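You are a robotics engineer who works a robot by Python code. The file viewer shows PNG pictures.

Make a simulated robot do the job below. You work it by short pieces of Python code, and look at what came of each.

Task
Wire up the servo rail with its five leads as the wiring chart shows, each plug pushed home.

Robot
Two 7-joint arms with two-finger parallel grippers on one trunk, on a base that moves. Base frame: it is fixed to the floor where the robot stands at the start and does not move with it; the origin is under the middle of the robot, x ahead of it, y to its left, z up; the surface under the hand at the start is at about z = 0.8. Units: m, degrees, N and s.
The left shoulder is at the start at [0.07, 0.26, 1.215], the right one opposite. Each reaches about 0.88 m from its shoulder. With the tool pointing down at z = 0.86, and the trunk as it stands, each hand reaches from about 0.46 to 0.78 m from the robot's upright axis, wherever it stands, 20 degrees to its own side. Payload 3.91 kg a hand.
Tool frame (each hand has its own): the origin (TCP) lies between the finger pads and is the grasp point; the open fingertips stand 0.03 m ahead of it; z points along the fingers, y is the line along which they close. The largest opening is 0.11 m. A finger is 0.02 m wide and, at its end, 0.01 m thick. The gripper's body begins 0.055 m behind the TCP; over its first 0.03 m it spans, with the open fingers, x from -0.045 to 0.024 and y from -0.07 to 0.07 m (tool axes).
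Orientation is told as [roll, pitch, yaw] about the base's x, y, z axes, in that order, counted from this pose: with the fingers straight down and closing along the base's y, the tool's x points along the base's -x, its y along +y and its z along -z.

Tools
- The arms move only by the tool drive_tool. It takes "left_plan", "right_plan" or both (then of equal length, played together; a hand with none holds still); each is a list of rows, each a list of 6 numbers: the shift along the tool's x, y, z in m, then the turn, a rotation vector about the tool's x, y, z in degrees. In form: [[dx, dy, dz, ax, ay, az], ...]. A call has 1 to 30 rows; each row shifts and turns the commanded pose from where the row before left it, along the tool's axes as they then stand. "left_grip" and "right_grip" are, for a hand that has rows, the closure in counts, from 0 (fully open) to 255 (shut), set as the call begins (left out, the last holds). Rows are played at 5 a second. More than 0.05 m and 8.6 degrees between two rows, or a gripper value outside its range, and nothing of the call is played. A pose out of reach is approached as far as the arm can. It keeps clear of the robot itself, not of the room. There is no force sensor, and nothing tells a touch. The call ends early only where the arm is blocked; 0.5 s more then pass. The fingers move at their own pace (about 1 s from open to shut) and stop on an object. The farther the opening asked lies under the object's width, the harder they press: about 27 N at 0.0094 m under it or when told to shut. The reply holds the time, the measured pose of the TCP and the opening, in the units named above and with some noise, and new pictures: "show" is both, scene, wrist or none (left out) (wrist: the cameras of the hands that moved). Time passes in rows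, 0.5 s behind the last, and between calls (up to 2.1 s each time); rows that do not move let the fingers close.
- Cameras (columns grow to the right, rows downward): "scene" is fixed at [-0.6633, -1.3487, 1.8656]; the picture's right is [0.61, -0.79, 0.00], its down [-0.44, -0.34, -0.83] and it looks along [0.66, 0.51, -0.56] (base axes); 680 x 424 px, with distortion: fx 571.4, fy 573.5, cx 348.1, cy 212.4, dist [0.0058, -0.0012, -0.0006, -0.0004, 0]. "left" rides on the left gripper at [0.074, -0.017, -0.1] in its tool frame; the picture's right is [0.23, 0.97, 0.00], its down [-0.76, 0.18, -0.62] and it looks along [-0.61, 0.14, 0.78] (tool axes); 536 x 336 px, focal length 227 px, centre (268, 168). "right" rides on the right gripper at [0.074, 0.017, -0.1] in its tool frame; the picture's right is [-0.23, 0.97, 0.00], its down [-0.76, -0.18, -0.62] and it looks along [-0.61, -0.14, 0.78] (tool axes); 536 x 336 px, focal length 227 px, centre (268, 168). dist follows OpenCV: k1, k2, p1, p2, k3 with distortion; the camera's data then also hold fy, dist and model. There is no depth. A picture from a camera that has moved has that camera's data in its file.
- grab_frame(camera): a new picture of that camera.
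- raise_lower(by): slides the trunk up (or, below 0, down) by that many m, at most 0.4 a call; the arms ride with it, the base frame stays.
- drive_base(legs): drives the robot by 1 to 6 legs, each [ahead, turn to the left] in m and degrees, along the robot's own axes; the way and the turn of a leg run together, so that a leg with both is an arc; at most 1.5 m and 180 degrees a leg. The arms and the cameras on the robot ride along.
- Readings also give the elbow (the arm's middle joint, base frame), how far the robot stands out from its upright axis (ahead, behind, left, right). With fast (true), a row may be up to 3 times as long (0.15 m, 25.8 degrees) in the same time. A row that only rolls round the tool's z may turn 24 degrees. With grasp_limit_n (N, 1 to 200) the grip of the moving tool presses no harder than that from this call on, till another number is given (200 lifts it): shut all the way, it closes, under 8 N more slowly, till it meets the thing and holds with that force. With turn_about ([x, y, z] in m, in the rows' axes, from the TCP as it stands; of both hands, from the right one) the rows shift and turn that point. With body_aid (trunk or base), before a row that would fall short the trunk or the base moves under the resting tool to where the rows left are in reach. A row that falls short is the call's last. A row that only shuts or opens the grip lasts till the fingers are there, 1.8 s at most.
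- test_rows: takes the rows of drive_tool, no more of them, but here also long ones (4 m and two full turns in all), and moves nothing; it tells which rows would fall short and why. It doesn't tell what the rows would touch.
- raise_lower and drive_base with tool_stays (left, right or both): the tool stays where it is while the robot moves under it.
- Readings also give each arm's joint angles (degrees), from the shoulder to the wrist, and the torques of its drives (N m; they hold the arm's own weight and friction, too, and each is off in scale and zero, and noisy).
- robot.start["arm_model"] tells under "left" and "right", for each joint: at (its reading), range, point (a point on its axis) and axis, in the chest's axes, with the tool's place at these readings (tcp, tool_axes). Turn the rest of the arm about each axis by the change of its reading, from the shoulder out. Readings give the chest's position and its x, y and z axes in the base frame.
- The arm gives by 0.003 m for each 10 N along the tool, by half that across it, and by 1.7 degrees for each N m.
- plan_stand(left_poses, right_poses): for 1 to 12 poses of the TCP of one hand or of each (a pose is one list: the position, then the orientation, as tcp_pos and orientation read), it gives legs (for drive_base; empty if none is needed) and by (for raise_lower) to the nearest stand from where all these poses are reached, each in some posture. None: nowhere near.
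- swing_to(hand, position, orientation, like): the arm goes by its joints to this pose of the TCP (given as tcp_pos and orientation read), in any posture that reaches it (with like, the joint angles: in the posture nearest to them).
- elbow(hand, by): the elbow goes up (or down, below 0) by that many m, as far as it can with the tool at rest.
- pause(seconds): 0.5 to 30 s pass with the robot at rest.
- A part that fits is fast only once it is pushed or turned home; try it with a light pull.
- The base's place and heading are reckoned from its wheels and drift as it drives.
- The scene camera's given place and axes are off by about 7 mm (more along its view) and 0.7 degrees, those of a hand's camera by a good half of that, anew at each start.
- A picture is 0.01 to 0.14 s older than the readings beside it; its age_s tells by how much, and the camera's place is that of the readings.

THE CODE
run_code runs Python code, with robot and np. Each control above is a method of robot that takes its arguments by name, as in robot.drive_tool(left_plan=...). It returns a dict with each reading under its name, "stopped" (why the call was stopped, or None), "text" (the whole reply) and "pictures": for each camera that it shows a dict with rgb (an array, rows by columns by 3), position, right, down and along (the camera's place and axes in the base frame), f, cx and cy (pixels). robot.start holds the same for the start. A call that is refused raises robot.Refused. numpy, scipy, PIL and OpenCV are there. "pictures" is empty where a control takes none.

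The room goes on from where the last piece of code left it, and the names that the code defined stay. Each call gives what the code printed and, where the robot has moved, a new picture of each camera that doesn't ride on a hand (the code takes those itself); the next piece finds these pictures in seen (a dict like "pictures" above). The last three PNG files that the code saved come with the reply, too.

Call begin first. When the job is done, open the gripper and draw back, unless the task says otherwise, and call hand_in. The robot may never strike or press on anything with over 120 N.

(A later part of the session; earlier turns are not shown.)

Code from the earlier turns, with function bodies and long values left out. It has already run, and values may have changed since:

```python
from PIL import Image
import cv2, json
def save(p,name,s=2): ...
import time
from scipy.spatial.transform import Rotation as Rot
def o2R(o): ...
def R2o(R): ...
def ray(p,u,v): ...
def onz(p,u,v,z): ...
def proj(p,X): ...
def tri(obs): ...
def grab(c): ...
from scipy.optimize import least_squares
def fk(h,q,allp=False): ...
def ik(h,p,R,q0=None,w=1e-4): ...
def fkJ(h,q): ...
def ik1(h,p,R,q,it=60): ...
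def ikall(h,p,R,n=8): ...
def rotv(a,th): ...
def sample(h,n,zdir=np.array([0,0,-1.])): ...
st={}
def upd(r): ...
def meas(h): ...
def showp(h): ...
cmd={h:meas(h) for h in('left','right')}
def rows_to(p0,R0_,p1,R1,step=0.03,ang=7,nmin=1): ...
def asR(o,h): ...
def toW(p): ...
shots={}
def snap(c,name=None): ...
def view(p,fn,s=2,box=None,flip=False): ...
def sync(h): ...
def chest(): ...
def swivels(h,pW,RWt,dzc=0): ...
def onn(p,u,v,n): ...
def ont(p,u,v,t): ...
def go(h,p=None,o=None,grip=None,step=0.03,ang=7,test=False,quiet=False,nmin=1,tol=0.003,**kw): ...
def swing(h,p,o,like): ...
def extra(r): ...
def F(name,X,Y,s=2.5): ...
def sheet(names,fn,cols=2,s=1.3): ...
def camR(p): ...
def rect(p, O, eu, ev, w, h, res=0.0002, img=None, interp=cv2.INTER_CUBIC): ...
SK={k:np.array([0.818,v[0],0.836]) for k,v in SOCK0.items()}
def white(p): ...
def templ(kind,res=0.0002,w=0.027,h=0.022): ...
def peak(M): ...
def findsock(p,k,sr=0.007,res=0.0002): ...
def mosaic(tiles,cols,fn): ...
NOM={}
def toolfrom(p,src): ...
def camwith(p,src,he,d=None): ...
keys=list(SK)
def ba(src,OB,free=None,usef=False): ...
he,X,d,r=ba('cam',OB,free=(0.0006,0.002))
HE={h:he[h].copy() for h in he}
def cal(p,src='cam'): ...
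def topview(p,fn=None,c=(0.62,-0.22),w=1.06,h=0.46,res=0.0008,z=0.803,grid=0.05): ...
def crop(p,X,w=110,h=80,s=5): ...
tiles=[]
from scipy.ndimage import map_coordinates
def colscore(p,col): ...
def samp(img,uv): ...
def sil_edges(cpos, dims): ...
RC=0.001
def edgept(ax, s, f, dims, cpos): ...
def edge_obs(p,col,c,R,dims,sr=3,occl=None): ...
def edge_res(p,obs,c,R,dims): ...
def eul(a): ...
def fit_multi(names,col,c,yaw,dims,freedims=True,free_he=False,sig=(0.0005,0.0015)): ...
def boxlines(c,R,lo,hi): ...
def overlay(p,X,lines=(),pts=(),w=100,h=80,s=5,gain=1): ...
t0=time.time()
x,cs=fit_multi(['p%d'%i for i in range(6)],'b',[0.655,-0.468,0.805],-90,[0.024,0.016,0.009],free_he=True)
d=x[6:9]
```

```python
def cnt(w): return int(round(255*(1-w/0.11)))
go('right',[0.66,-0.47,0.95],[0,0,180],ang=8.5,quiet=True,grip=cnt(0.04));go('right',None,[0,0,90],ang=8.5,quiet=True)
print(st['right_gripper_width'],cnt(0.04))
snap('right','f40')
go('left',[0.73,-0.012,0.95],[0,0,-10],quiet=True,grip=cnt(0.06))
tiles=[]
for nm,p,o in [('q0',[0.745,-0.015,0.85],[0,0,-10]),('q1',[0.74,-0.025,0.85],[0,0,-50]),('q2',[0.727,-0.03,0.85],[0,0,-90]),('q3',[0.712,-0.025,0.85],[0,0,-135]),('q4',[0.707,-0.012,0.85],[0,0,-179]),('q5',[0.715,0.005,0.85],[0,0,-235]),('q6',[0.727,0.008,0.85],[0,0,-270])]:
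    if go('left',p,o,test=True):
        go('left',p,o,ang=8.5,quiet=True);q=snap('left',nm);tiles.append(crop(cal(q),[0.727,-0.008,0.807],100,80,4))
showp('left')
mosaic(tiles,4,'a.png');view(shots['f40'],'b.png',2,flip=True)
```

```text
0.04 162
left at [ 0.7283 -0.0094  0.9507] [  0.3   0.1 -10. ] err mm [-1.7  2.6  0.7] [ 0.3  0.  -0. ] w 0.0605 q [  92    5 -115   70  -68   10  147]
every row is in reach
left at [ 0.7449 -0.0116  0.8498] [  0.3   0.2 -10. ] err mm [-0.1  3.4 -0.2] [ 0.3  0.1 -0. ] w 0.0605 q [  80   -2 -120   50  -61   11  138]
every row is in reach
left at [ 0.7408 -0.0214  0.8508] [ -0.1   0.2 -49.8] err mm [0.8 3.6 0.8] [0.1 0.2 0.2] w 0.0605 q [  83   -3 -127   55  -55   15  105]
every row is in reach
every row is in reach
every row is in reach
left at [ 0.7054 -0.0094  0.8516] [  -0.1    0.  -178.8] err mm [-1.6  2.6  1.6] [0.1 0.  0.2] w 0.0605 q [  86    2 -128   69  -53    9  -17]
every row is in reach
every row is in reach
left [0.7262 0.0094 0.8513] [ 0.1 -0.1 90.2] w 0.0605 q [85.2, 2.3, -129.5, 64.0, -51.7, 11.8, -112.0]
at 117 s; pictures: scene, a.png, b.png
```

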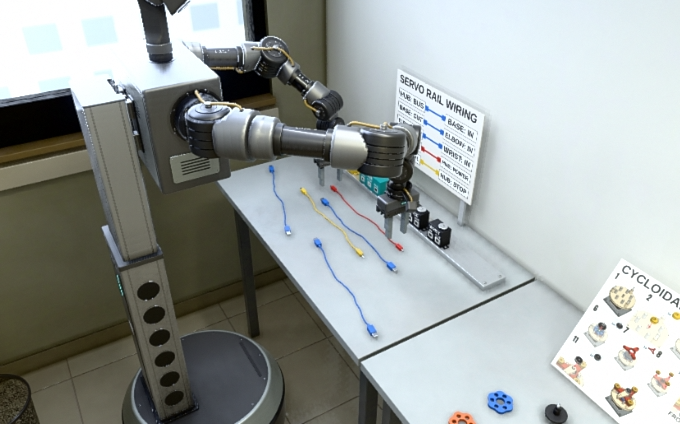

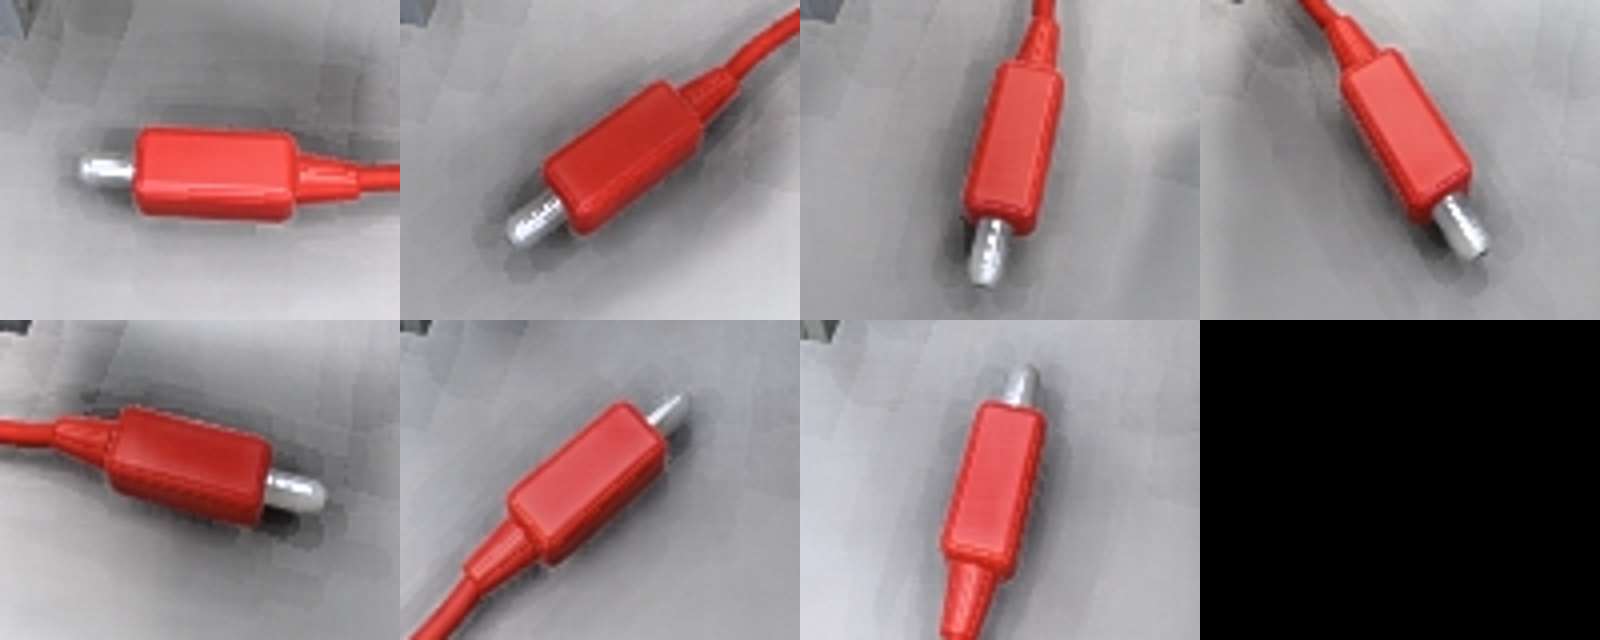

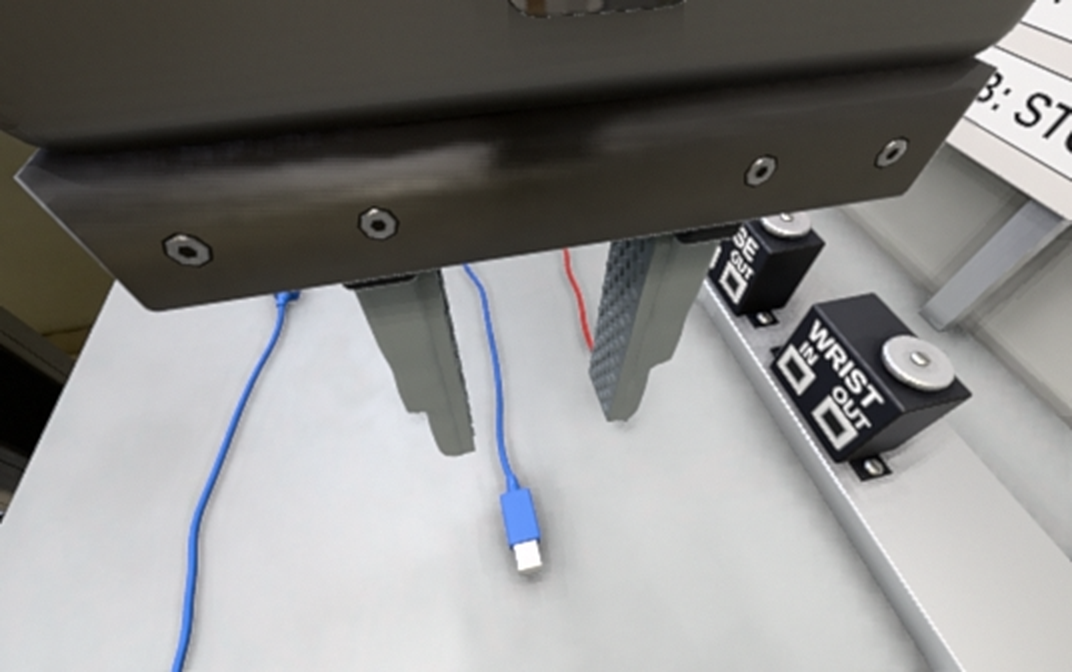

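```python
def edgepts(AX,Sg,Fr,dims,cpos):
    hd=np.array(dims)/2;P=Sg*(hd-RC);i=np.arange(len(AX));P[i,AX]=Fr*hd[AX]
    n=np.cross(P-cpos,np.eye(3)[AX]);n/=np.linalg.norm(n,axis=1)[:,None];n*=np.sign((n*Sg).sum(1))[:,None]
    return P+RC*n
class Ob(list): pass
def edge_res(p,obs,c,R,dims):
    if not len(obs): return np.zeros(0)
    if not isinstance(obs[-1],dict): obs.append(dict(zip('asfun',[np.array(z) for z in zip(*obs)])))
    o=obs[-1];P=edgepts(o['a'],o['s'],o['f'],dims,R.T@(p['position']-c))
    return ((proj(p,c+P@R.T)-o['u'])*o['n']).sum(1)
def fit_multi(names,col,c,yaw,dims,sd=(0.003,0.003,0.003),free_he=False,sig=(0.0006,0.0015),square=False,srs=(7,4,2,2)):
    V=len(names)
    x=np.r_[c,0,0,yaw,dims,np.zeros(6),np.zeros(6*V)];x00=x.copy()
    def cams(x): return [camwith(shots[n],'cam',HE[shots[n]['hand']][:6]+x[9:15],x[15+6*i:21+6*i]) for i,n in enumerate(names)]
    for it,sr in enumerate(srs):
        ob=[edge_obs(p,col,x[:3],eul(x[3:6]),x[6:9],sr) for p in cams(x)];no=[len(o) for o in ob]
        def f(x):
            R=eul(x[3:6])
            r=np.concatenate([edge_res(p,o,x[:3],R,x[6:9]) for p,o in zip(cams(x),ob)])/0.4
            r=np.sign(r)*np.sqrt(np.log1p(r**2/4)*4)
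            return np.r_[r,x[3:5]/1.,(x[6:9]-x00[6:9])/np.array(sd),(x[7]-x[8])*(1e5 if square else 0),x[9:15]/(np.array([.0015]*3+[.002]*3) if free_he else 1e-6),(x[15:].reshape(-1,6)/np.array([sig[0]]*3+[sig[1]]*3)).ravel()]
        s=least_squares(f,x,x_scale=np.r_[[1e-3]*3,[1]*3,[1e-3]*(9+6*V)],max_nfev=8);x=s.x
    print('n',no,'rms',np.sqrt(np.mean(s.fun[:sum(no)]**2))*0.4)
    return x,cams(x)
t0=time.time()
x,cs=fit_multi(['q%d'%i for i in range(7)],'r',[0.727,-0.012,0.807],90,[0.024,0.011,0.011],free_he=True,square=True)
print(x[:9],x[9:12]*1000,np.degrees(x[12:15]),time.time()-t0);print(x[15:].reshape(-1,6)*1000)
d=x[6:9];xr=x.copy()
mosaic([overlay(p,x[:3]+[0,0.004,0],boxlines(x[:3],eul(x[3:6]),-d/2,d/2)+[l+((0,0,255),) for l in boxlines(x[:3],eul(x[3:6]),[d[0]/2,-0.00275,0],[d[0]/2+0.0095,0.00275,0.0])],s=4) for p in cs],4,'a.png')
```

```text
n [63, 55, 55, 54, 54, 60, 60] rms 0.31935688326794087
[ 0.7252 -0.0107  0.8101  1.0747  0.231  90.2513  0.024   0.0105  0.0105] [-0.5422  0.7023 -0.0372] [-0.066   0.0205 -0.0046] 3.184277057647705
[[ 0.9822 -0.4432 -0.0084 -0.0701 -0.1805  0.1592]
 [ 0.1188  0.0523  0.0139  0.0387  0.0045 -0.1608]
 [-0.1331 -0.2977  0.2192 -0.0945 -0.1706 -0.2185]
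 [ 0.6289  1.475   0.4541  0.4409 -0.5709  0.0915]
 [-0.9277  0.0144 -0.4007 -0.0923  0.702   0.0636]
 [ 0.0625 -0.5739  0.1912 -0.0763 -0.7603  0.2432]
 [-0.7305 -0.2274 -0.4691 -0.0008  0.8268 -0.1731]]
at 117 s; pictures: a.png
```

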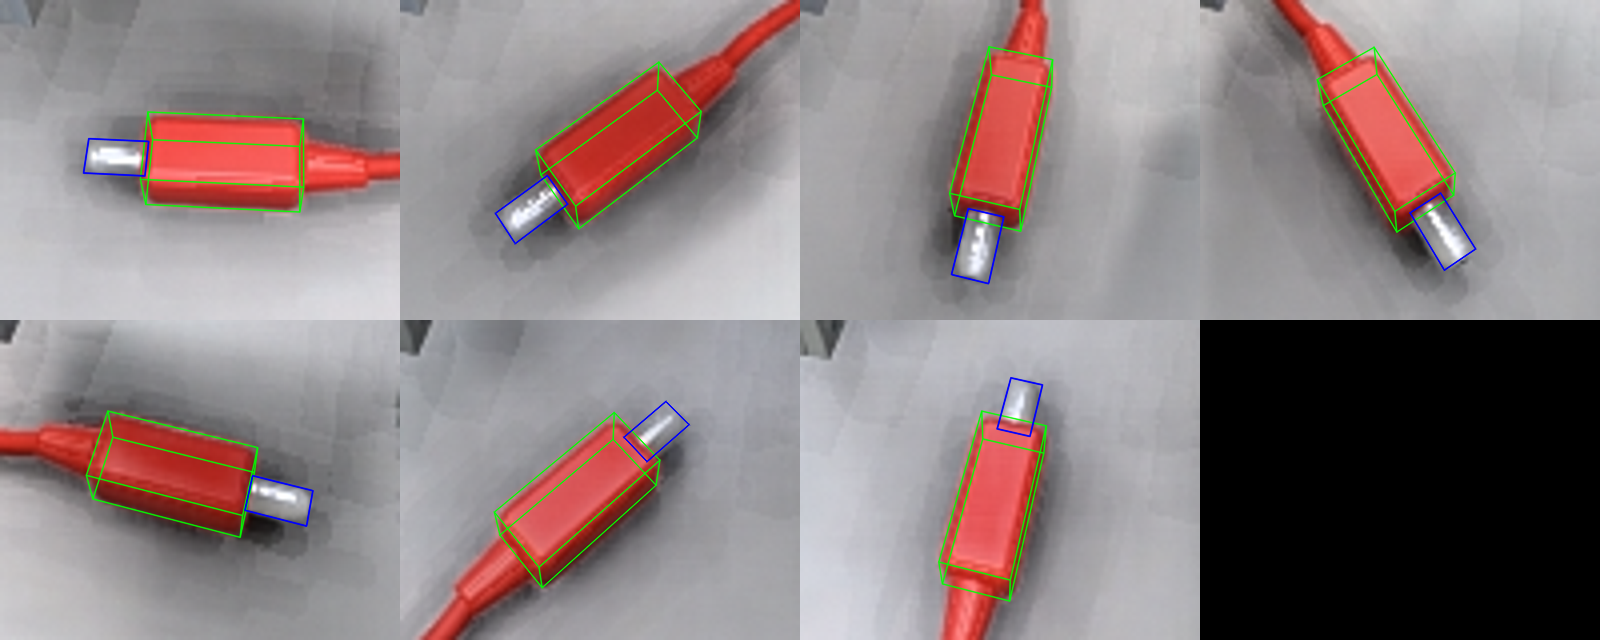

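```python
HE['left'][:6]+=xr[9:15]*0.7; HE['right'][:3]+=np.array([-0.0005,-0.0008,0])
cmd['left']=(cmd['left'][0]+[-0.001,0.0025,0],eul([0,0,0.25])@cmd['left'][1])
cmd['right']=(cmd['right'][0]+[0.0003,0.0007,-0.0008],cmd['right'][1])
DIM={'r':np.array([0.024,0.0105,0.0105]),'y':np.array([0.024,0.0105,0.0105]),'b':np.array([0.0245,0.0155,0.011])}
ZP={'r':0.8095,'y':0.8095,'b':0.809}
def fit1(p,col,c,ang,sz=0.0005,srp=2,srs=(8,4,2,2),occl=None,dims=None,prior=None):
    dims=DIM[col] if dims is None else dims
    x=np.r_[c,ang].astype(float);x0=x.copy()
    for sr in srs:
        ob=edge_obs(p,col,x[:3],eul(x[3:]),dims,sr,occl);no=len(ob)
        def f(x):
            r=edge_res(p,ob,x[:3],eul(x[3:]),dims)/0.4
            r=np.sign(r)*np.sqrt(np.log1p(r**2/4)*4)
            return np.r_[r,(x[2]-x0[2])/sz,(x[3:5]-x0[3:5])/srp,(x[:2]-x0[:2])/0.02,(x[5]-x0[5])/30,prior(x) if prior else []]
        s=least_squares(f,x,x_scale=[1e-3]*3+[1]*3,max_nfev=12);x=s.x
    return x,no,float(np.sqrt(np.mean(s.fun[:no]**2))*0.4)
TIP={'r':(0.0095,0.00275,0.0),'y':(0.014,0.00175,0.0),'b':(0.012,0.006,0.0035)}
def plugover(p,col,x,**kw):
    d=DIM[col];R=eul(x[3:6]);l,a,b=TIP[col]
    return overlay(p,x[:3]+R[:,0]*0.004,boxlines(x[:3],R,-d/2,d/2)+[q+((255,0,255),) for q in boxlines(x[:3],R,[d[0]/2,-a,-b],[d[0]/2+l,a,b])],**kw)
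def intool(p,X):
    P,R=toolfrom(p,'cam');return R.T@(np.array(X)-P)
def turn(h,yaw0,yaw1,p=None):
    n=int(np.ceil(abs(yaw1-yaw0)/120));p0=cmd[h][0];p=p0 if p is None else np.array(p)
    for i in range(1,n+1): go(h,p0+(p-p0)*i/n,[0,0,yaw0+(yaw1-yaw0)*i/n],ang=8.5,quiet=True)
go('left',[0.7252,-0.0107,0.87],None,grip=cnt(0.035),quiet=True)
turn('left',-270,-89.75)
go('left',[0.7252,-0.0107,0.853],None)
p=cal(snap('left','g'));x,no,rms=fit1(p,'r',[0.7252,-0.0107,ZP['r']],[0,0,90]);print(x,no,rms,intool(p,x[:3]))
view(p,'a.png',2,flip=True);Image.fromarray(plugover(p,'r',x)).save('b.png')
```

```text
left at [ 0.7258 -0.0109  0.8536] [ -0.1   0.1 -89.7] err mm [ 0.6 -0.2  0.6] [0.1 0.1 0.1] w 0.0343 q [ 75   4 -99  55 -73  -6  52]
[ 0.7247 -0.0098  0.8098  2.2036 -0.0561 89.6402] 54 0.16180240998470424 [ 0.0038 -0.0033  0.045 ]
at 124 s; pictures: scene, a.png, b.png
```

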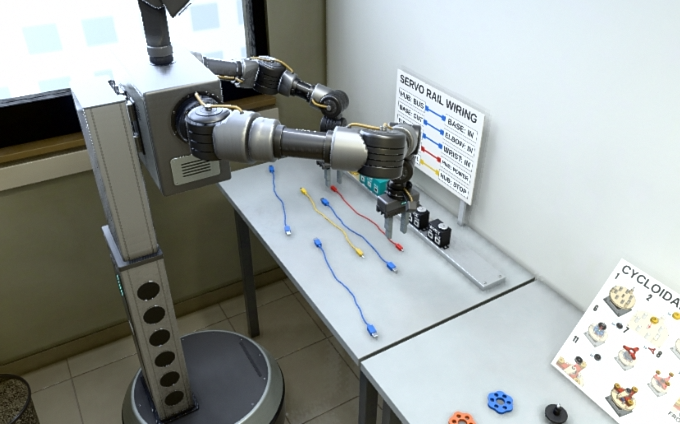

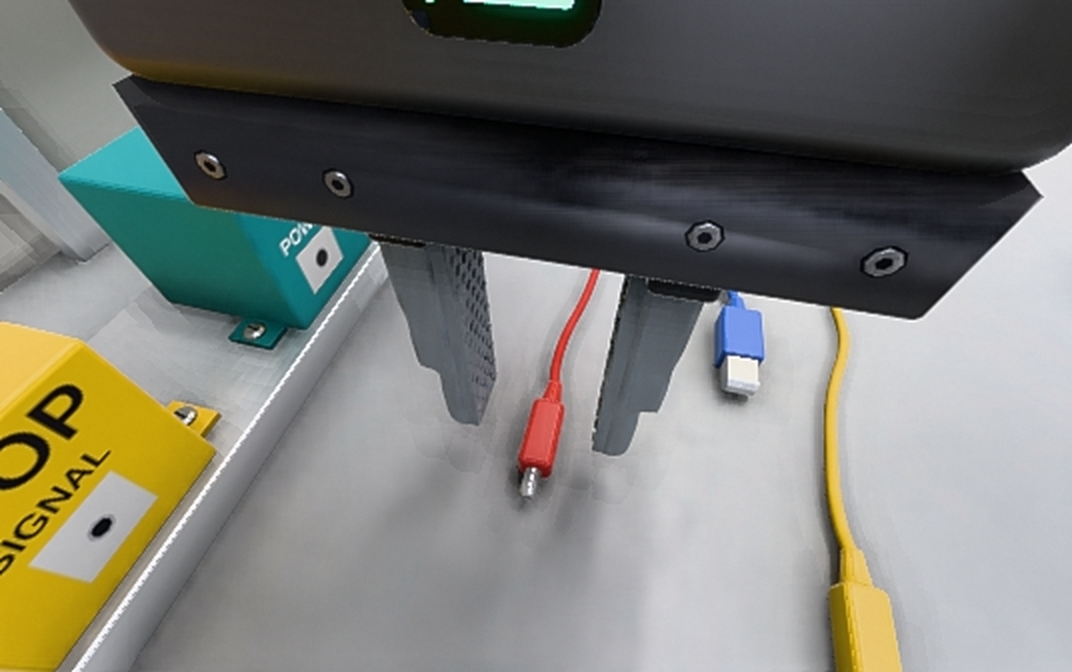

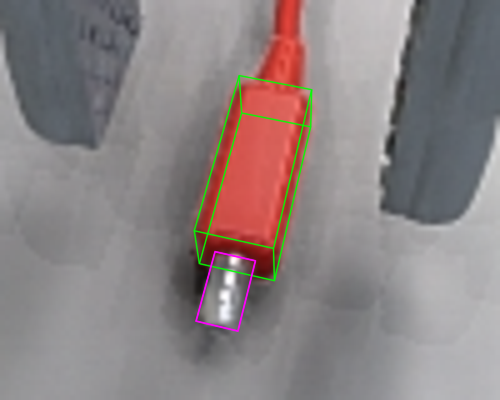

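```python
def camwith(p,src,he,d=None):
    if 'raw' in p: p=p['raw']
    P,R=toolfrom(p,src);t,C=NOM[p['hand']]
    if d is not None: P=P+d[:3];R=Rot.from_rotvec(d[3:]).as_matrix()@R
    C2=R@Rot.from_rotvec(he[3:6]).as_matrix()@C
    q=dict(p);q['position']=P+R@(t+he[:3]);q['right'],q['down'],q['along']=C2.T;q['T']=(P,R);q['raw']=p
    return q
def intool(p,X):
    P,R=p['T'];return (np.array(X)-P)@R
def fromtool(p,X):
    P,R=p['T'];return P+np.array(X)@R.T
print(intool(cal(shots['g']),x[:3]))
tiles=[]
for nm in['l6','g','p5','f40']:
    p=cal(shots[nm]);w=p['w']
    for s in(1,-1):
        ls=boxlines(p['T'][0],p['T'][1],[-0.01,s*w/2,0.0],[0.01,s*(w/2+0.01),0.03])
        tiles.append(overlay(p,fromtool(p,[0,s*(w/2+0.004),0.018]),ls,w=64,h=80,s=6,gain=1.2))
mosaic(tiles,4,'a.png')
```

```text
[ 0.0002 -0.0004  0.0447]
at 124 s; pictures: a.png
```

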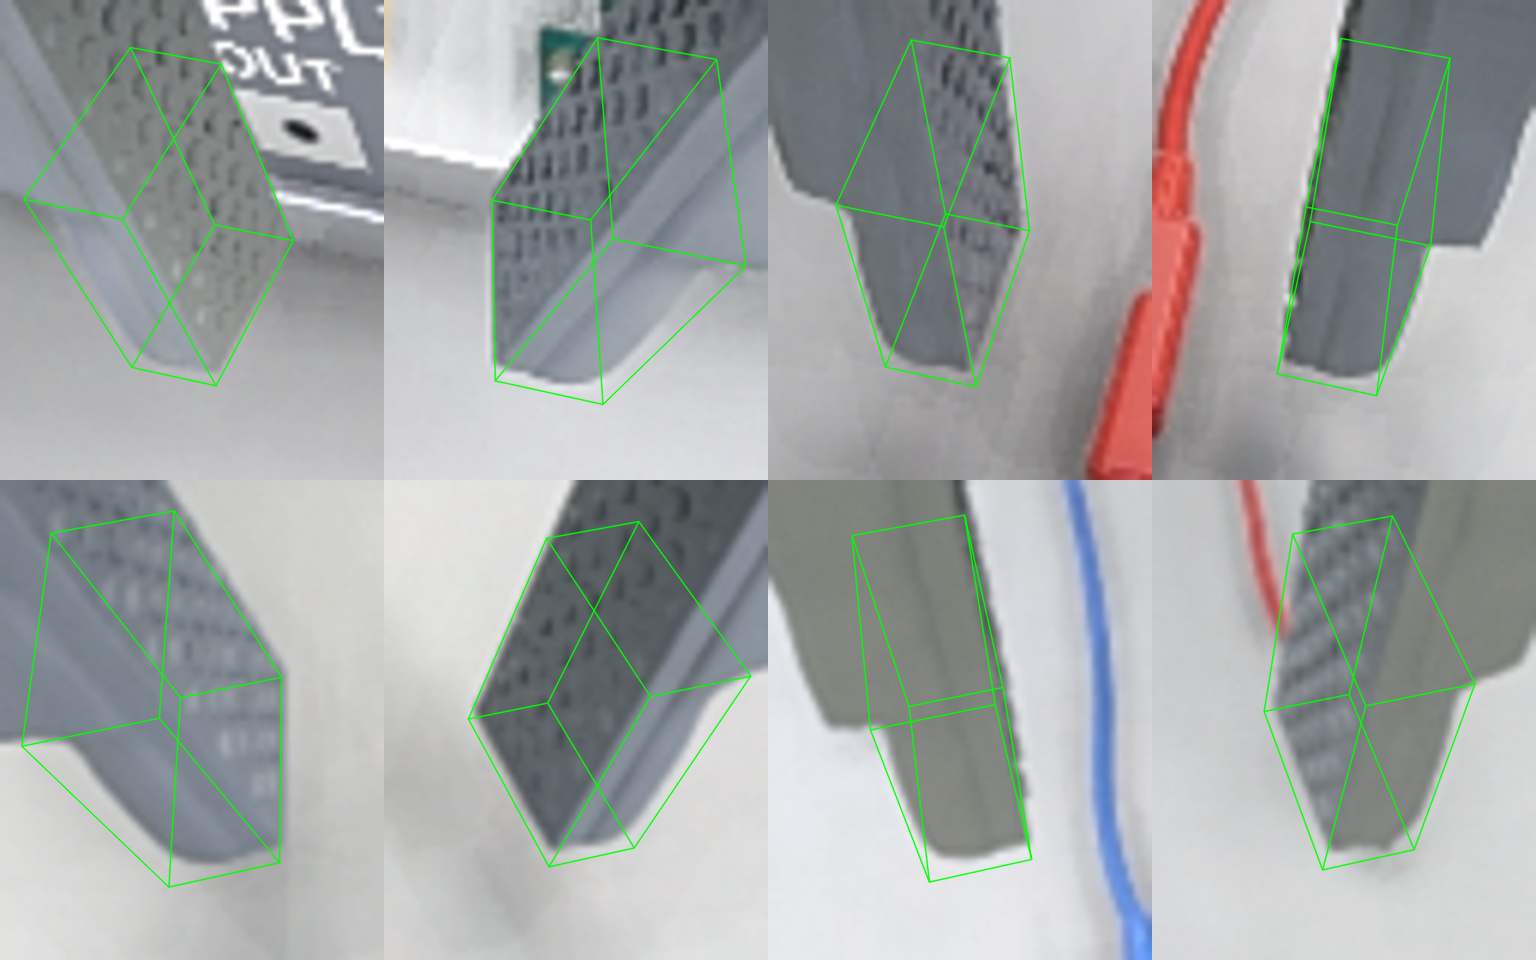

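```python
def tau(h): return np.array(st[h+'_joint torques'])
def force(h,t0):
    P,Q,J,_=fkJ(h,st[h+'_joint angles']);c,C=chest()
    return C@np.linalg.lstsq(J[:3].T[:6],(tau(h)-t0)[:6],rcond=None)[0]
go('left',[0.7252,-0.0107,0.840],None,step=0.005,quiet=True);t0=tau('left')
for z in np.arange(0.838,0.8305,-0.001):
    go('left',[0.7252,-0.0107,z],None,quiet=True);p=cal(snap('left'))
    x,no,rms=fit1(p,'r',[0.7247,-0.0098,ZP['r']],[0,0,90],sz=0.01,srs=(3,2))
    Fv=force('left',t0)
    print(round(z,4),meas('left')[0],p['T'][0],'plug',(intool(p,x[:3])*1000).round(2),'F',Fv.round(1),(tau('left')-t0).round(2))
    if abs(Fv[2])>8: break
```

```text
0.838 [ 0.7258 -0.011   0.8397] [ 0.7258 -0.0115  0.8388] plug [ 1.77 -0.15 27.43] F [ 0.4  0.  -0.3] [-0.05  0.14  0.24 -0.22 -0.03 -0.09  0.  ]
0.837 [ 0.7245 -0.0117  0.8377] [ 0.7246 -0.0101  0.8373] plug [ 2.2  -0.27 25.97] F [ 0.3  0.2 -0.2] [-0.12  0.37  0.45 -0.13 -0.02 -0.13 -0.02]
0.836 [ 0.7248 -0.0114  0.8375] [ 0.7256 -0.0113  0.8357] plug [ 1.98  0.   25.71] F [0.1 1.3 2.9] [ 1.38  0.92  0.56 -0.18 -0.2  -0.18  0.07]
0.835 [ 0.7251 -0.0105  0.8349] [ 0.7256 -0.0095  0.8364] plug [ 1.84 -0.01 24.23] F [ 0.3  0.  -0.1] [ 0.05  0.08  0.16 -0.17 -0.03 -0.09  0.01]
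0.834 [ 0.7255 -0.0117  0.8353] [ 0.7249 -0.0099  0.8344] plug [ 1.78 -0.04 23.73] F [ 0.1 -0.3 -0.2] [-0.14 -0.06  0.38 -0.01 -0.03 -0.16  0.02]
0.833 [ 0.7255 -0.0117  0.8353] [ 0.7248 -0.0098  0.8345] plug [ 1.9  -0.08 23.54] F [-0.2  1.   1. ] [ 0.28  0.93  0.35  0.08 -0.11 -0.16  0.03]
0.832 [ 0.7242 -0.0107  0.8325] [ 0.7241 -0.0104  0.8335] plug [ 1.14  0.34 22.26] F [ 0.   0.9 -0.4] [-0.4   1.    0.34  0.03 -0.03 -0.15  0.06]
0.831 [ 0.7247 -0.0105  0.8323] [ 0.7256 -0.0109  0.8326] plug [ 1.58 -0.07 20.72] F [ 0.4  0.1 -0.3] [-0.05  0.12  0.24 -0.33 -0.08 -0.07  0.01]
at 129 s; pictures: scene
```

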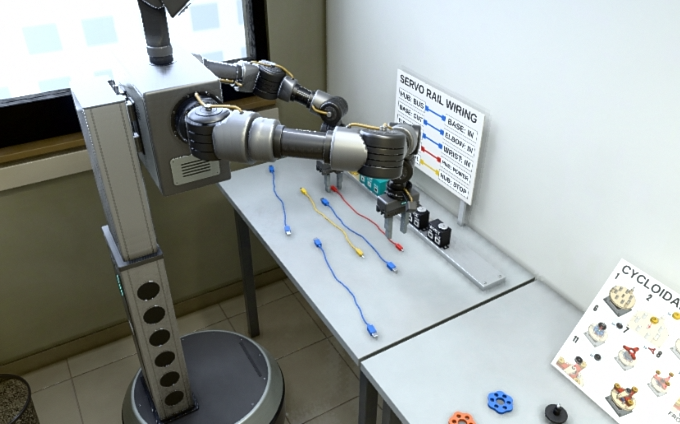

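```python
for z in np.arange(0.830,0.8245,-0.001):
    go('left',[0.7252,-0.0107,z],None,quiet=True,tol=0.006);p=cal(snap('left'))
    x,no,rms=fit1(p,'r',[0.7247,-0.0098,ZP['r']],[0,0,90],sz=0.01,srs=(3,2))
    Fv=force('left',t0)
    print(round(z,4),meas('left')[0],p['T'][0],'plug',(intool(p,x[:3])*1000).round(2),'F',Fv.round(1),(tau('left')-t0).round(2))
    if abs(Fv[2])>7: break
go('left',[0.7252,-0.0107,0.833],None)
```

```text
0.83 [ 0.7254 -0.0109  0.8302] [ 0.7255 -0.0109  0.83  ] plug [ 1.73 -0.32 19.4 ] F [-0.1  0.3 -0. ] [-0.11  0.32  0.1   0.05 -0.05 -0.11  0.02]
0.829 [ 0.7255 -0.0109  0.8298] [ 0.7257 -0.0109  0.8296] plug [ 0.73 -0.33 20.46] F [ 0.3 -0.5 -3.6] [-1.84  0.11 -0.06  0.04  0.13 -0.13 -0.04]
0.828 [ 0.7255 -0.0109  0.8298] [ 0.7256 -0.0109  0.8297] plug [ 0.74 -0.33 20.24] F [-0.7  0.4 -1.4] [-1.2   0.62  0.07  0.38 -0.02 -0.01  0.04]
0.827 [ 0.7255 -0.0109  0.8298] [ 0.7257 -0.0109  0.8297] plug [ 0.73 -0.32 20.49] F [-0.  -1.  -7.2] [-3.86 -0.21 -0.65 -0.01  0.09  0.06 -0.05]
left at [ 0.7249 -0.0111  0.8337] [ -0.    0.1 -89.7] err mm [-0.3 -0.4  0.7] [0.1 0.  0. ] w 0.0343 q [  73    3 -100   52  -71   -7   50]
at 131 s; pictures: scene
```

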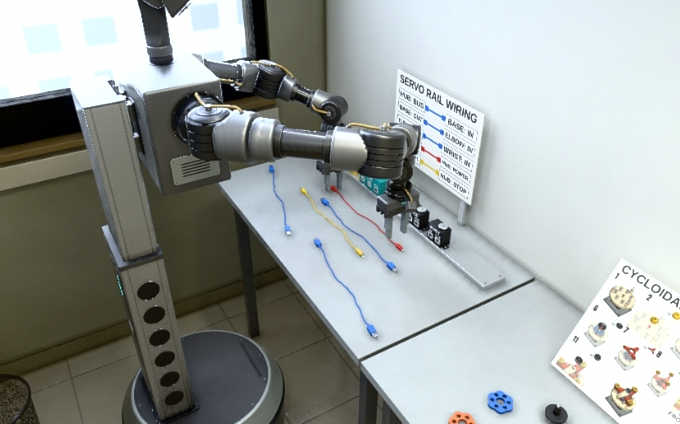

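```python
ZT=0.7998
def toolfrom(p,src):
    t,C=NOM[p['hand']];Rc=camR(p)@C.T;Pc=p['position']-Rc@t
    if src=='cam': return Pc,Rc
    if src=='fused':
        Pt,Rt=p['tool'];return (Pc+Pt)/2,Rot.from_matrix([Rc,Rt]).mean().as_matrix()
    return p[src]
def cal(p,src='fused'): return camwith(p,src,HE[p['hand']])
def occluded(p,X):
    # is the ray to X cut by a finger or the gripper body?
    c=intool(p,p['position']);x=intool(p,X);w=p['w']
    Q=c+np.linspace(0.2,1,90)[:,None]*(x-c)
    ay=abs(Q[:,1]);m=0.0015
    fing=(abs(Q[:,0])<0.0105+m)&(Q[:,2]<0.03+m)&(ay>w/2-m)&(ay<w/2+np.where(Q[:,2]>0.002,0.01,0.022)+m)
    body=(Q[:,2]<-0.053)&(Q[:,0]<0.026)&(ay<0.09)
    return bool((fing|body).any())
def sockobs(p,sr=0.005,mins=0.88,ks=None):
    out=[]
    for k in ks or SK:
        if any(occluded(p,SK[k]+[0,a*0.012,b*0.01]) for a in(-1,0,1) for b in(-1,1)): continue
        v=SK[k]-p['position'];d=np.linalg.norm(v)
        if d>0.42 or v[0]/d<0.22: continue
        f=findsock(p,k,sr)
        if f is not None and f[1]>mins: out.append((k,f[0],f[1]))
    return out
PL={'rL':['r',[0.7252,-0.0107,0.806],90],'rR':['r',[0.727,-0.405,0.806],-90],'b3R':['b',[0.6536,-0.4676,0.806],-90],'b3L':['b',[0.657,-0.077,0.806],90],'yL':['y',[0.626,0.03,0.806],90],'yR':['y',[0.609,-0.366,0.806],-90]}
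names=[n for n in shots if n!='chart']
SO={n:sockobs(cal(shots[n])) for n in names}
PO={}
for n in names:
    p=cal(shots[n]);s=''
    for k,(col,c,yaw) in PL.items():
        c=np.array(c);v=c-p['position'];uv=proj(p,c)
        if v@p['along']<0.05 or np.linalg.norm(v)>0.27 or not(20<uv[0]<516 and 12<uv[1]<320) or any(occluded(p,c+[a*0.007,b*0.013,0]) for a in(-1,1) for b in(-1,1)): continue
        x,no,rms=fit1(p,col,c+[0,0,0.002],[0,0,yaw],sz=0.002,srs=(7,4,2))
        if no>20 and rms<0.45:
            PO[n,k]=edge_obs(p,col,x[:3],eul(x[3:]),DIM[col],1.5);s+=' %s(%d,%.2f)'%(k,no,rms)
    print(n,[o[0] for o in SO[n]],s)
```

```text
l1 ['stop', 'hpow', 'ein', 'eout'] 
r0 ['eout', 'bin', 'win', 'wout'] 
r1 ['ein', 'bin', 'bout']  rR(57,0.24)
r2 ['hpow', 'hstop', 'ein', 'eout', 'win', 'wout']  rR(60,0.15)
r3 ['hstop', 'hbus', 'ein', 'win'] 
r4 ['ein', 'eout', 'win', 'wout'] 
r5 ['hbus', 'bin', 'bout']  rR(60,0.14)
r6 ['bin', 'bout', 'win', 'wout']  rR(55,0.19)
r7 ['ein', 'eout', 'bin', 'bout', 'win', 'wout']  rR(56,0.22)
r8 ['eout', 'win', 'wout']  rR(60,0.21)
l2 ['sup', 'hpow', 'hstop'] 
l3 ['sup', 'stop', 'ein'] 
l4 ['stop', 'hpow', 'hstop', 'hbus', 'bin'] 
l5 ['sup', 'hpow', 'hstop', 'eout']  rL(60,0.14)
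l6 ['stop', 'hbus']  rL(55,0.20)
l7 ['sup', 'stop'] 
l8 ['sup', 'stop', 'hpow'] 
l9 ['sup', 'hpow'] 
or1 ['bin', 'bout', 'win', 'wout'] 
ol1 ['sup', 'stop'] 
or2 ['hbus', 'eout', 'bin'] 
p0 []  b3R(65,0.19)
p1 []  b3R(59,0.25)
p2 ['win']  b3R(59,0.16)
p3 []  rR(56,0.24) b3R(59,0.18)
p4 []  b3R(59,0.24)
p5 []  b3R(65,0.27)
f40 ['win', 'wout']  b3R(59,0.15)
q0 []  rL(62,0.19)
q1 ['stop']  rL(55,0.15) b3L(59,0.35)
q2 []  rL(54,0.13)
q3 ['hpow']  rL(54,0.21) yL(55,0.33)
q4 []  rL(55,0.22)
q5 []  rL(60,0.25) b3L(58,0.24)
q6 []  rL(60,0.15)
g ['stop']  rL(55,0.14)
at 131 s; pictures: none, as the robot has not moved
```

```python
go('left',[0.7252,-0.0107,0.88],None,quiet=True);go('left',None,[0,0,-20],grip=0,quiet=True)
new=[]
for nm,p,o in [('s0',[0.755,-0.02,0.865],[0,-8,-15]),('s1',[0.72,-0.01,0.855],[0,-35,-20]),('s2',[0.785,-0.02,0.91],[0,5,-10]),('s3',[0.75,-0.075,0.88],[0,-10,0]),('s4',[0.75,0.04,0.875],[0,-15,-40]),('s5',[0.69,-0.06,0.86],[0,-35,-20]),('s6',[0.715,-0.07,0.92],[0,-5,-5])]:
    if go('left',p,o,test=True):
        go('left',p,o,ang=8.5,quiet=True);snap('left',nm);new.append(nm)
go('left',[0.72,0.05,0.95],[0,0,-30],quiet=True)
go('right',[0.72,-0.42,0.92],[0,0,10],grip=0,quiet=True)
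for nm,p,o in [('t0',[0.755,-0.40,0.865],[0,-8,10]),('t1',[0.72,-0.41,0.855],[0,-35,15]),('t2',[0.785,-0.40,0.91],[0,5,10]),('t3',[0.75,-0.34,0.88],[0,-10,0]),('t4',[0.75,-0.46,0.875],[0,-15,40]),('t5',[0.66,-0.46,0.855],[0,-40,15]),('t6',[0.715,-0.44,0.92],[0,-5,10]),('t7',[0.68,-0.5,0.87],[0,-25,40])]:
    if go('right',p,o,test=True):
        go('right',p,o,ang=8.5,quiet=True);snap('right',nm);new.append(nm)
go('right',[0.68,-0.47,0.95],[0,0,30],quiet=True)
sheet(new,'a.png',4,0.75)
```

```text
every row is in reach
every row is in reach
every row is in reach
every row is in reach
every row is in reach
every row is in reach
every row is in reach
every row is in reach
every row is in reach
every row is in reach
every row is in reach
every row is in reach
every row is in reach
every row is in reach
every row is in reach
right at [ 0.6786 -0.5011  0.8726] [ -0.4 -25.   40.1] err mm [-1.4 -1.1  2.6] [-0.3 -0.2 -0.1] w 0.1102 q [  78   59 -111   93  -34   -4   80]
at 164 s; pictures: scene, a.png
```

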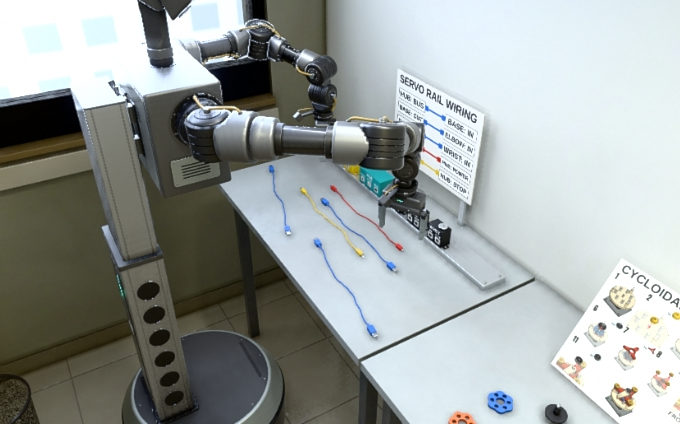

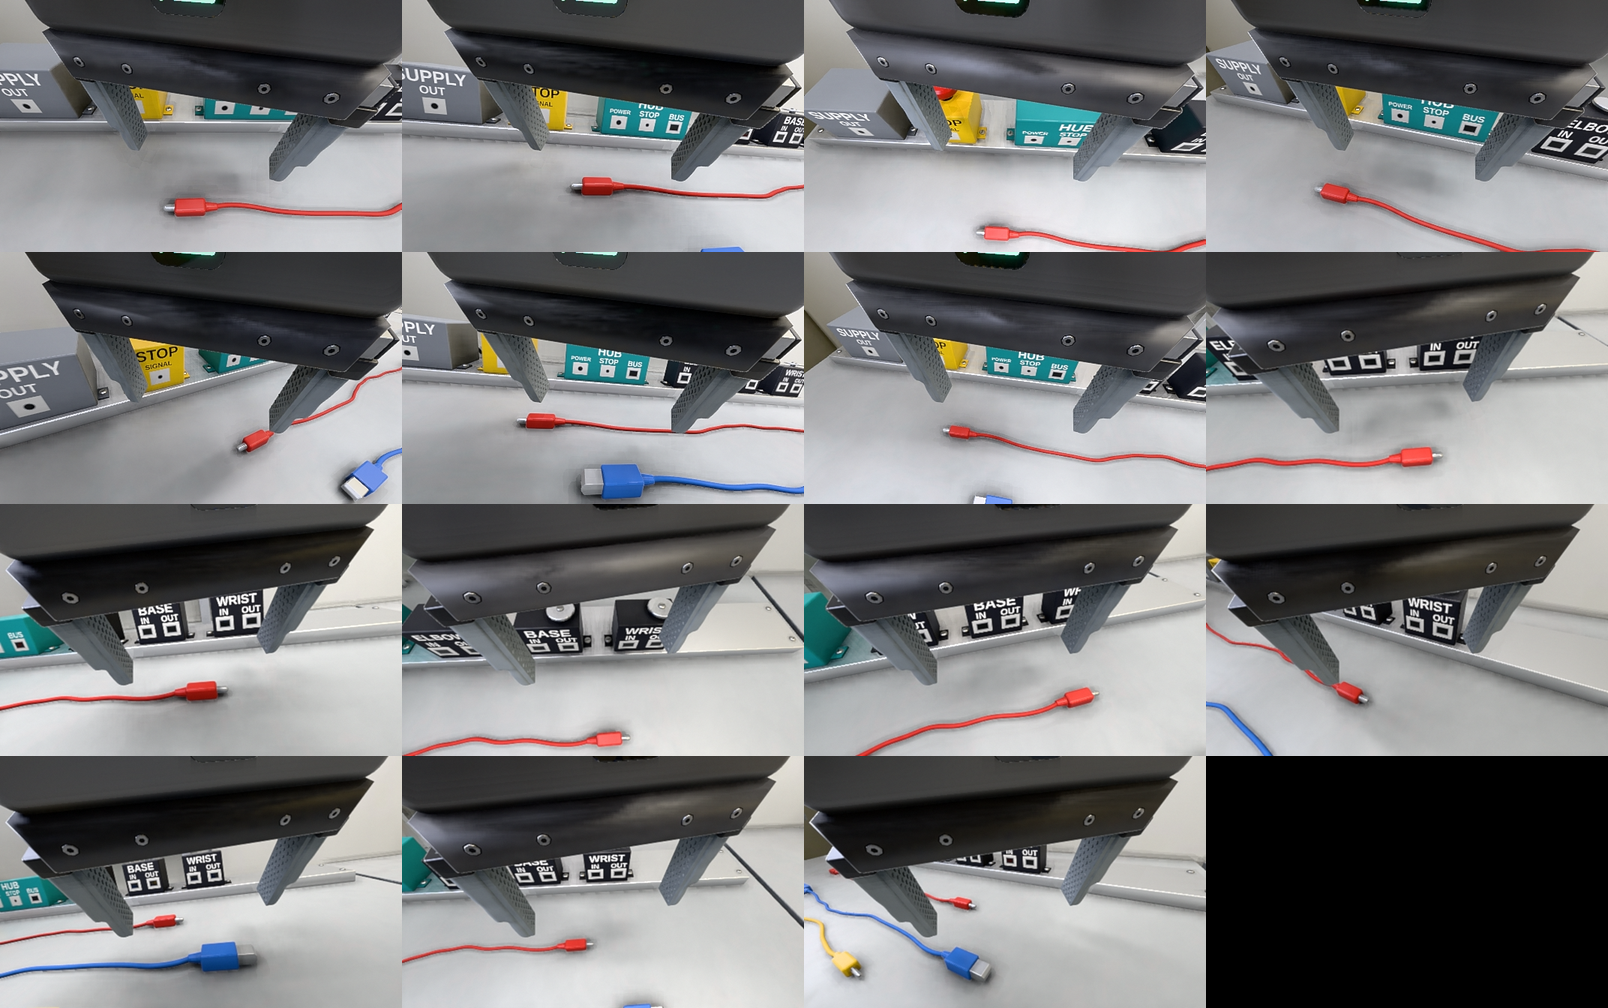

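```python
from scipy.sparse import lil_matrix
names=[n for n in shots if n!='chart']
def collect(cams,PP,sr):
    PO={}
    for n in names:
        p=cams[n]
        for k,(col,c,yaw) in PP.items():
            c=np.array(c);v=c-p['position'];uv=proj(p,c)
            if v@p['along']<0.05 or np.linalg.norm(v)>0.22 or not(25<uv[0]<511 and 14<uv[1]<320) or any(occluded(p,c+[a*0.007,b*0.013,0]) for a in(-1,1) for b in(-1,1)): continue
            x,no,rms=fit1(p,col,c,[0,0,yaw],sz=0.003,srs=sr)
            if no>20 and rms<0.5: PO[n,k]=edge_obs(p,col,x[:3],eul(x[3:]),DIM[col],1.5)
    return PO
SO={n:sockobs(cal(shots[n])) for n in names}
PO=collect({n:cal(shots[n]) for n in names},{k:v for k,v in PL.items() if v[0]!='y'},(8,4,2))
pk=sorted({k for n,k in PO});print(len(PO),pk)
def joint(useplane=True):
    V=len(names);nS=len(keys)
    x0=np.r_[HE['left'][:6],HE['right'][:6],np.ravel([SK[k] for k in keys]),DIM['r'],DIM['b'],0.001,np.ravel([np.r_[PL[k][1],PL[k][2]] for k in pk]),np.zeros(6*V)]
    iD=12+3*nS;iP=iD+7;iV=iP+4*len(pk)
    sig=np.array([0.0005,0.0005,0.0004,0.001,0.001,0.001])
    def vres(x,i):
        global RC
        RC=x[iD+6]
        n=names[i];h=shots[n]['hand'];d=x[iV+6*i:iV+6*i+6]
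        p=camwith(shots[n],'fused',x[:6] if h=='left' else x[6:12],d);r=[d/sig]
        for k,uv,s in SO[n]:
            j=12+3*keys.index(k);r.append((proj(p,x[j:j+3])-uv)/0.1)
        for j,k in enumerate(pk):
            if (n,k) in PO:
                q=x[iP+4*j:iP+4*j+4];dm=x[iD:iD+3] if PL[k][0]=='r' else x[iD+3:iD+6]
                e=edge_res(p,PO[n,k],q[:3],eul([0,0,q[3]]),dm)/0.6;r.append(np.sign(e)*np.sqrt(np.log1p(e**2)))
        return np.concatenate(r)
    def gres(x):
        return np.r_[x[:12]/np.tile([.004]*3+[.007]*3,2),(x[iD+6]-0.0012)/0.001,[(x[iP+4*j+2]-ZT-(x[iD+2] if PL[k][0]=='r' else x[iD+5])/2)/(0.0002 if useplane else 1) for j,k in enumerate(pk)]]
    x=x0.copy();stepv=np.full(len(x),1e-6);stepv[iP+3:iV:4]=1e-3
    for it in range(7):
        rs=[vres(x,i) for i in range(V)]+[gres(x)];off=np.cumsum([0]+[len(r) for r in rs]);r=np.concatenate(rs);J=np.zeros((len(r),len(x)))
        for j in range(len(x)):
            y=x.copy();y[j]+=stepv[j]
            if j>=iV: vs=[(j-iV)//6]
            elif 12<=j<iD: vs=[i for i in range(V) if any(o[0]==keys[(j-12)//3] for o in SO[names[i]])]
            elif j>=iP: vs=[i for i in range(V) if (names[i],pk[(j-iP)//4]) in PO]
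            else: vs=range(V)
            for i in vs: J[off[i]:off[i+1],j]=(vres(y,i)-rs[i])/stepv[j]
            if j<iV: J[off[V]:,j]=(gres(y)-rs[V])/stepv[j]
        dx=np.linalg.lstsq(J*stepv,-r,rcond=None)[0]*stepv;x=x+dx
    C=np.linalg.inv(J.T@J);sd=np.sqrt(np.diag(C))
    print('cost',r@r,len(r));print('HE L',x[:3]*1e3,np.degrees(x[3:6]),sd[:3]*1e3,np.degrees(sd[3:6]));print('HE R',x[6:9]*1e3,np.degrees(x[9:12]),sd[6:9]*1e3)
    print(x[12:iD].reshape(-1,3).T);print('dims',x[iD:iP]*1e3,sd[iD:iP]*1e3);print(x[iP:iV].reshape(-1,4));print('view rms',x[iV:].reshape(-1,6).std(0)*1e3)
    return x,iD,iP,iV
t0=time.time();xa,iD,iP,iV=joint(False);xb,iD,iP,iV=joint(True);print(time.time()-t0)
```

```text
34 ['b3L', 'b3R', 'rL', 'rR']
cost 2980.4431633159775 2538
HE L [-1.0428  2.1351 -0.7023] [-0.0112 -0.3893 -0.1174] [0.2623 0.2015 0.4306] [0.0455 0.0661 0.0391]
HE R [-1.9556  0.4361  2.1218] [ 0.3602 -0.1895  0.3428] [0.2991 0.2184 0.4249]
[[ 0.8239  0.823   0.8223  0.8221  0.8215  0.8212  0.821   0.8204  0.8202  0.8198  0.8196]
 [ 0.1686  0.0537 -0.0491 -0.0911 -0.1331 -0.2241 -0.2582 -0.3292 -0.3633 -0.4342 -0.4683]
 [ 0.8364  0.8366  0.8365  0.8364  0.8365  0.8363  0.8363  0.8363  0.8363  0.8363  0.8362]]
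dims [25.2624 11.4591 10.8694 26.5034 15.1242 14.0241  2.009 ] [0.0951 0.0677 0.1707 0.1904 0.133  0.4264 0.156 ]
[[  0.6545  -0.0512   0.8088  91.2396]
 [  0.6538  -0.467    0.8089 -89.8479]
 [  0.7253  -0.0111   0.8059  90.2238]
 [  0.7268  -0.4051   0.8056 -89.6659]]
view rms [0.8624 0.4871 0.3382 0.3609 0.2934 0.6016]
cost 2498.869355674003 2538
HE L [-1.0273  2.1497 -0.4975] [-0.014  -0.3817 -0.1231] [0.2395 0.1943 0.2565] [0.0424 0.0627 0.0386]
HE R [-1.839   0.4685  2.2951] [ 0.3645 -0.1935  0.3428] [0.2578 0.2126 0.2576]
[[ 0.8238  0.823   0.8223  0.8221  0.8215  0.8211  0.8209  0.8204  0.8202  0.8198  0.8196]
 [ 0.1686  0.0537 -0.0491 -0.0911 -0.1331 -0.2241 -0.2582 -0.3292 -0.3633 -0.4342 -0.4683]
 [ 0.8363  0.8364  0.8363  0.8362  0.8363  0.8361  0.836   0.8361  0.8361  0.8361  0.836 ]]
dims [25.2631 11.4247 11.0465 26.1179 14.7245 16.1006  1.9359] [0.0935 0.0656 0.1423 0.1424 0.1327 0.4325 0.1523]
[[  0.6555  -0.0701   0.8077  90.0248]
 [  0.6537  -0.4671   0.8079 -89.2212]
 [  0.7253  -0.0111   0.8055  90.2264]
 [  0.7268  -0.4051   0.8053 -89.6769]]
view rms [0.8305 0.5111 0.3366 0.3421 0.2856 0.4963]
16.578149795532227
at 164 s; pictures: none, as the robot has not moved
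```

```python
def adopt(x):
    global RC
    HE['left']=x[:6].copy();HE['right']=x[6:12].copy()
    for i,k in enumerate(keys): SK[k]=x[12+3*i:15+3*i].copy()
    RC=x[iD+6]
    return {n:camwith(shots[n],'fused',HE[shots[n]['hand']],x[iV+6*i:iV+6*i+6]) for i,n in enumerate(names)}
cams=adopt(xb);DIM['r']=xb[iD:iD+3].copy();DIM['b']=np.array([0.0253,0.016,0.012])
PL['b3L'][1]=[0.6565,-0.071,0.806];PL['rL'][1]=[0.7253,-0.0111,0.8055];PL['rR'][1]=[0.7268,-0.4051,0.8055];PL['b3R'][1]=[0.6537,-0.4671,0.806]
tl=[]
for n in ['s5','s4','q1','q5','t5','t7','p0','p2']:
    k='b3L' if n[0] in 'sq' else 'b3R'
    x,no,rms=fit1(cams[n],'b',PL[k][1],[0,0,PL[k][2]],sz=0.0003,srs=(10,6,3,2));print(n,x,no,rms);tl.append(plugover(cams[n],'b',x,w=130,h=90,s=3))
mosaic(tl,4,'a.png')
```

```text
s5 [ 0.6552 -0.073   0.8069 -3.742   2.2791 87.8441] 62 0.488751086104286
s4 [ 0.6556 -0.0742  0.8059  0.166   0.1727 89.7006] 63 0.14823393497910914
q1 [ 0.6548 -0.0741  0.8058  5.8496 -0.2653 89.3138] 63 0.35555536481232686
q5 [ 0.656  -0.074   0.8068  2.5931 -0.242  89.1868] 62 0.3707547541354158
t5 [  0.6512  -0.4676   0.8065   3.4001  -0.1517 -90.6498] 72 0.1738337519372144
t7 [  0.6519  -0.4678   0.8065  -2.1236  -1.6075 -91.7794] 60 0.4219538987163053
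p0 [  0.6542  -0.4678   0.8068  -0.8777   2.5905 -89.2976] 70 0.24423490986565266
p2 [  0.6539  -0.4671   0.8059   2.5336  -0.3328 -90.0663] 63 0.19645809865733677
at 164 s; pictures: a.png
```

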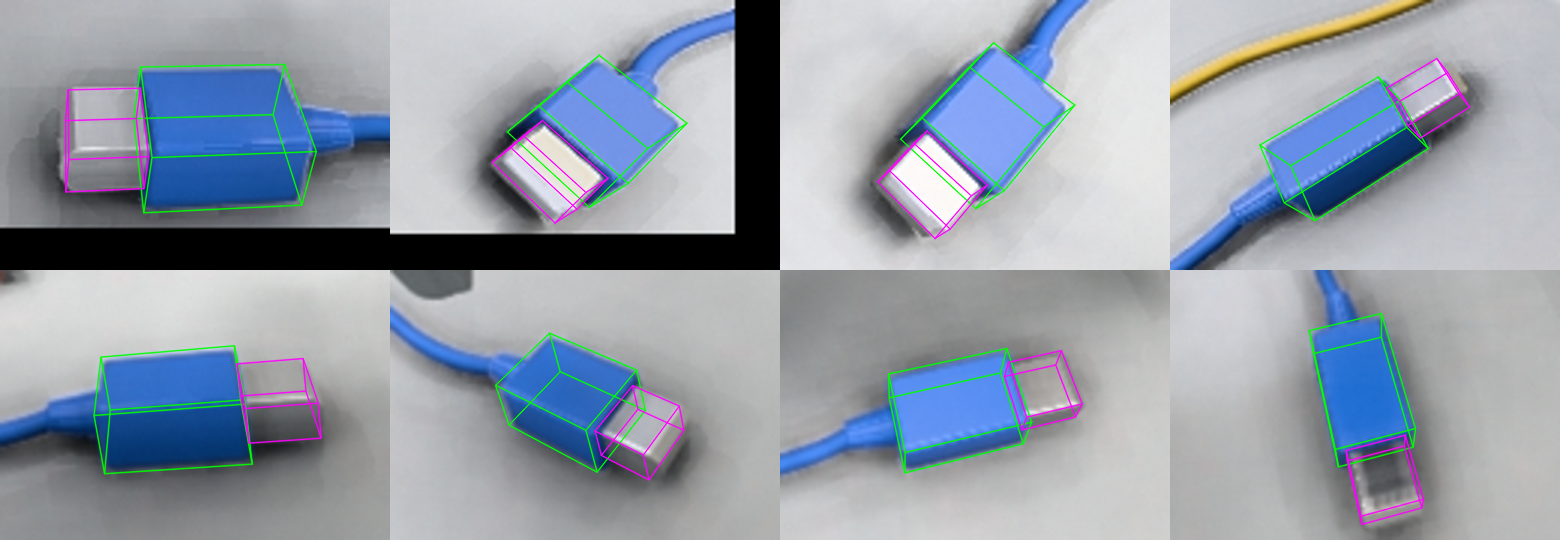

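```python
PL['b3L'][1]=[0.6555,-0.074,0.806]
SO={n:sockobs(cams[n],sr=0.003) for n in names}
PO=collect(cams,{k:v for k,v in PL.items() if v[0]!='y'},(4,2,2))
pk=sorted({k for n,k in PO});print(len(PO),pk)
xb,iD,iP,iV=joint(True)
cams=adopt(xb)
for n in names:
    print(n,(xb[iV+6*names.index(n):][:3]*1e3).round(1),end='; ')
```

```text
34 ['b3L', 'b3R', 'rL', 'rR']
cost 654.6910789290312 2632
HE L [-1.3702  2.1156 -0.36  ] [-0.0117 -0.3226 -0.1697] [0.2052 0.1744 0.2393] [0.0311 0.0506 0.0367]
HE R [-2.8258  0.6339  2.4663] [ 0.3831 -0.0887  0.3158] [0.2291 0.1987 0.2252]
[[ 0.8238  0.8233  0.8225  0.8222  0.8219  0.8214  0.8212  0.8207  0.8205  0.8201  0.8199]
 [ 0.1686  0.0536 -0.0491 -0.0911 -0.1331 -0.224  -0.2581 -0.329  -0.363  -0.4339 -0.4679]
 [ 0.8362  0.836   0.8361  0.8361  0.836   0.8359  0.8359  0.836   0.836   0.8361  0.836 ]]
dims [25.0736 11.2893 10.8438 25.5218 15.4305 12.9251  1.598 ] [0.0849 0.0576 0.1227 0.0872 0.0744 0.1449 0.1257]
[[  0.6559  -0.0734   0.8062  89.8082]
 [  0.6533  -0.4674   0.806  -90.0757]
 [  0.7254  -0.0111   0.8055  90.2646]
 [  0.7272  -0.4048   0.8054 -89.5612]]
view rms [0.3902 0.4425 0.3174 0.322  0.2532 0.3371]
l1 [0.9 0.6 0.4]; r0 [0.3 1.2 0.5]; r1 [ 0.2  0.2 -0.1]; r2 [-0.3 -0.1  0.3]; r3 [-0.2  0.1  0.3]; r4 [-0.3  0.2  0.1]; r5 [-0.1  0.2 -0.3]; r6 [-0.1  0.1  0.2]; r7 [-0.   0.6 -0.3]; r8 [-0.3 -0.3 -0. ]; l2 [-0.3  0.1 -0.1]; l3 [0.2 0.2 0.2]; l4 [ 0.5 -0.5  0.4]; l5 [-0.2 -0.5  0. ]; l6 [ 0.1 -0.5  0.1]; l7 [ 0.   0.3 -0.4]; l8 [-0.5  0.   0.1]; l9 [ 0.   0.1 -0.3]; or1 [0.3 0.  0.4]; ol1 [0.2 0.1 0.1]; or2 [0.4 0.6 0.2]; p0 [ 0.8 -1.1 -0.1]; p1 [-0.1  0.2 -0.2]; p2 [-0.   0.5  0.2]; p3 [0.9 0.1 0.3]; p4 [-0.8 -0.1 -0.1]; p5 [-0.5 -0.3  0.5]; f40 [ 0.3 -0.   0.1]; q0 [ 0.4 -0.5 -0.1]; q1 [-0.4 -0.4 -0.2]; q2 [-0.1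  0.2  0. ]; q3 [ 0.4  0.7 -0.1]; q4 [ 0.3 -0.3 -0.3]; q5 [-0.2 -0.3 -0.8]; q6 [-0.2 -0.4  0. ]; g [ 0.4 -0.4 -0.1]; s0 [-0.7 -0.  -0.5]; s1 [-0.5  0.9  0.2]; s2 [ 0.3 -0.2  0.7]; s3 [-0.5  0.2  0.5]; s4 [ 0.1 -0.   0.1]; s5 [0.6 0.2 0.3]; s6 [ 0.3 -0.6 -0.1]; t0 [-0.   0.8 -0.1]; t1 [-0.7 -0.3 -0.5]; t2 [-0.1  0.3 -0.2]; t3 [ 0.4 -0.3 -0.5]; t4 [ 0.1 -0.8 -0.4]; t5 [-0.2 -0.2 -0.5]; t6 [-0.3  0.2 -0.1]; t7 [-0.1 -0.5 -0.7];
at 164 s; pictures: none, as the robot has not moved
```

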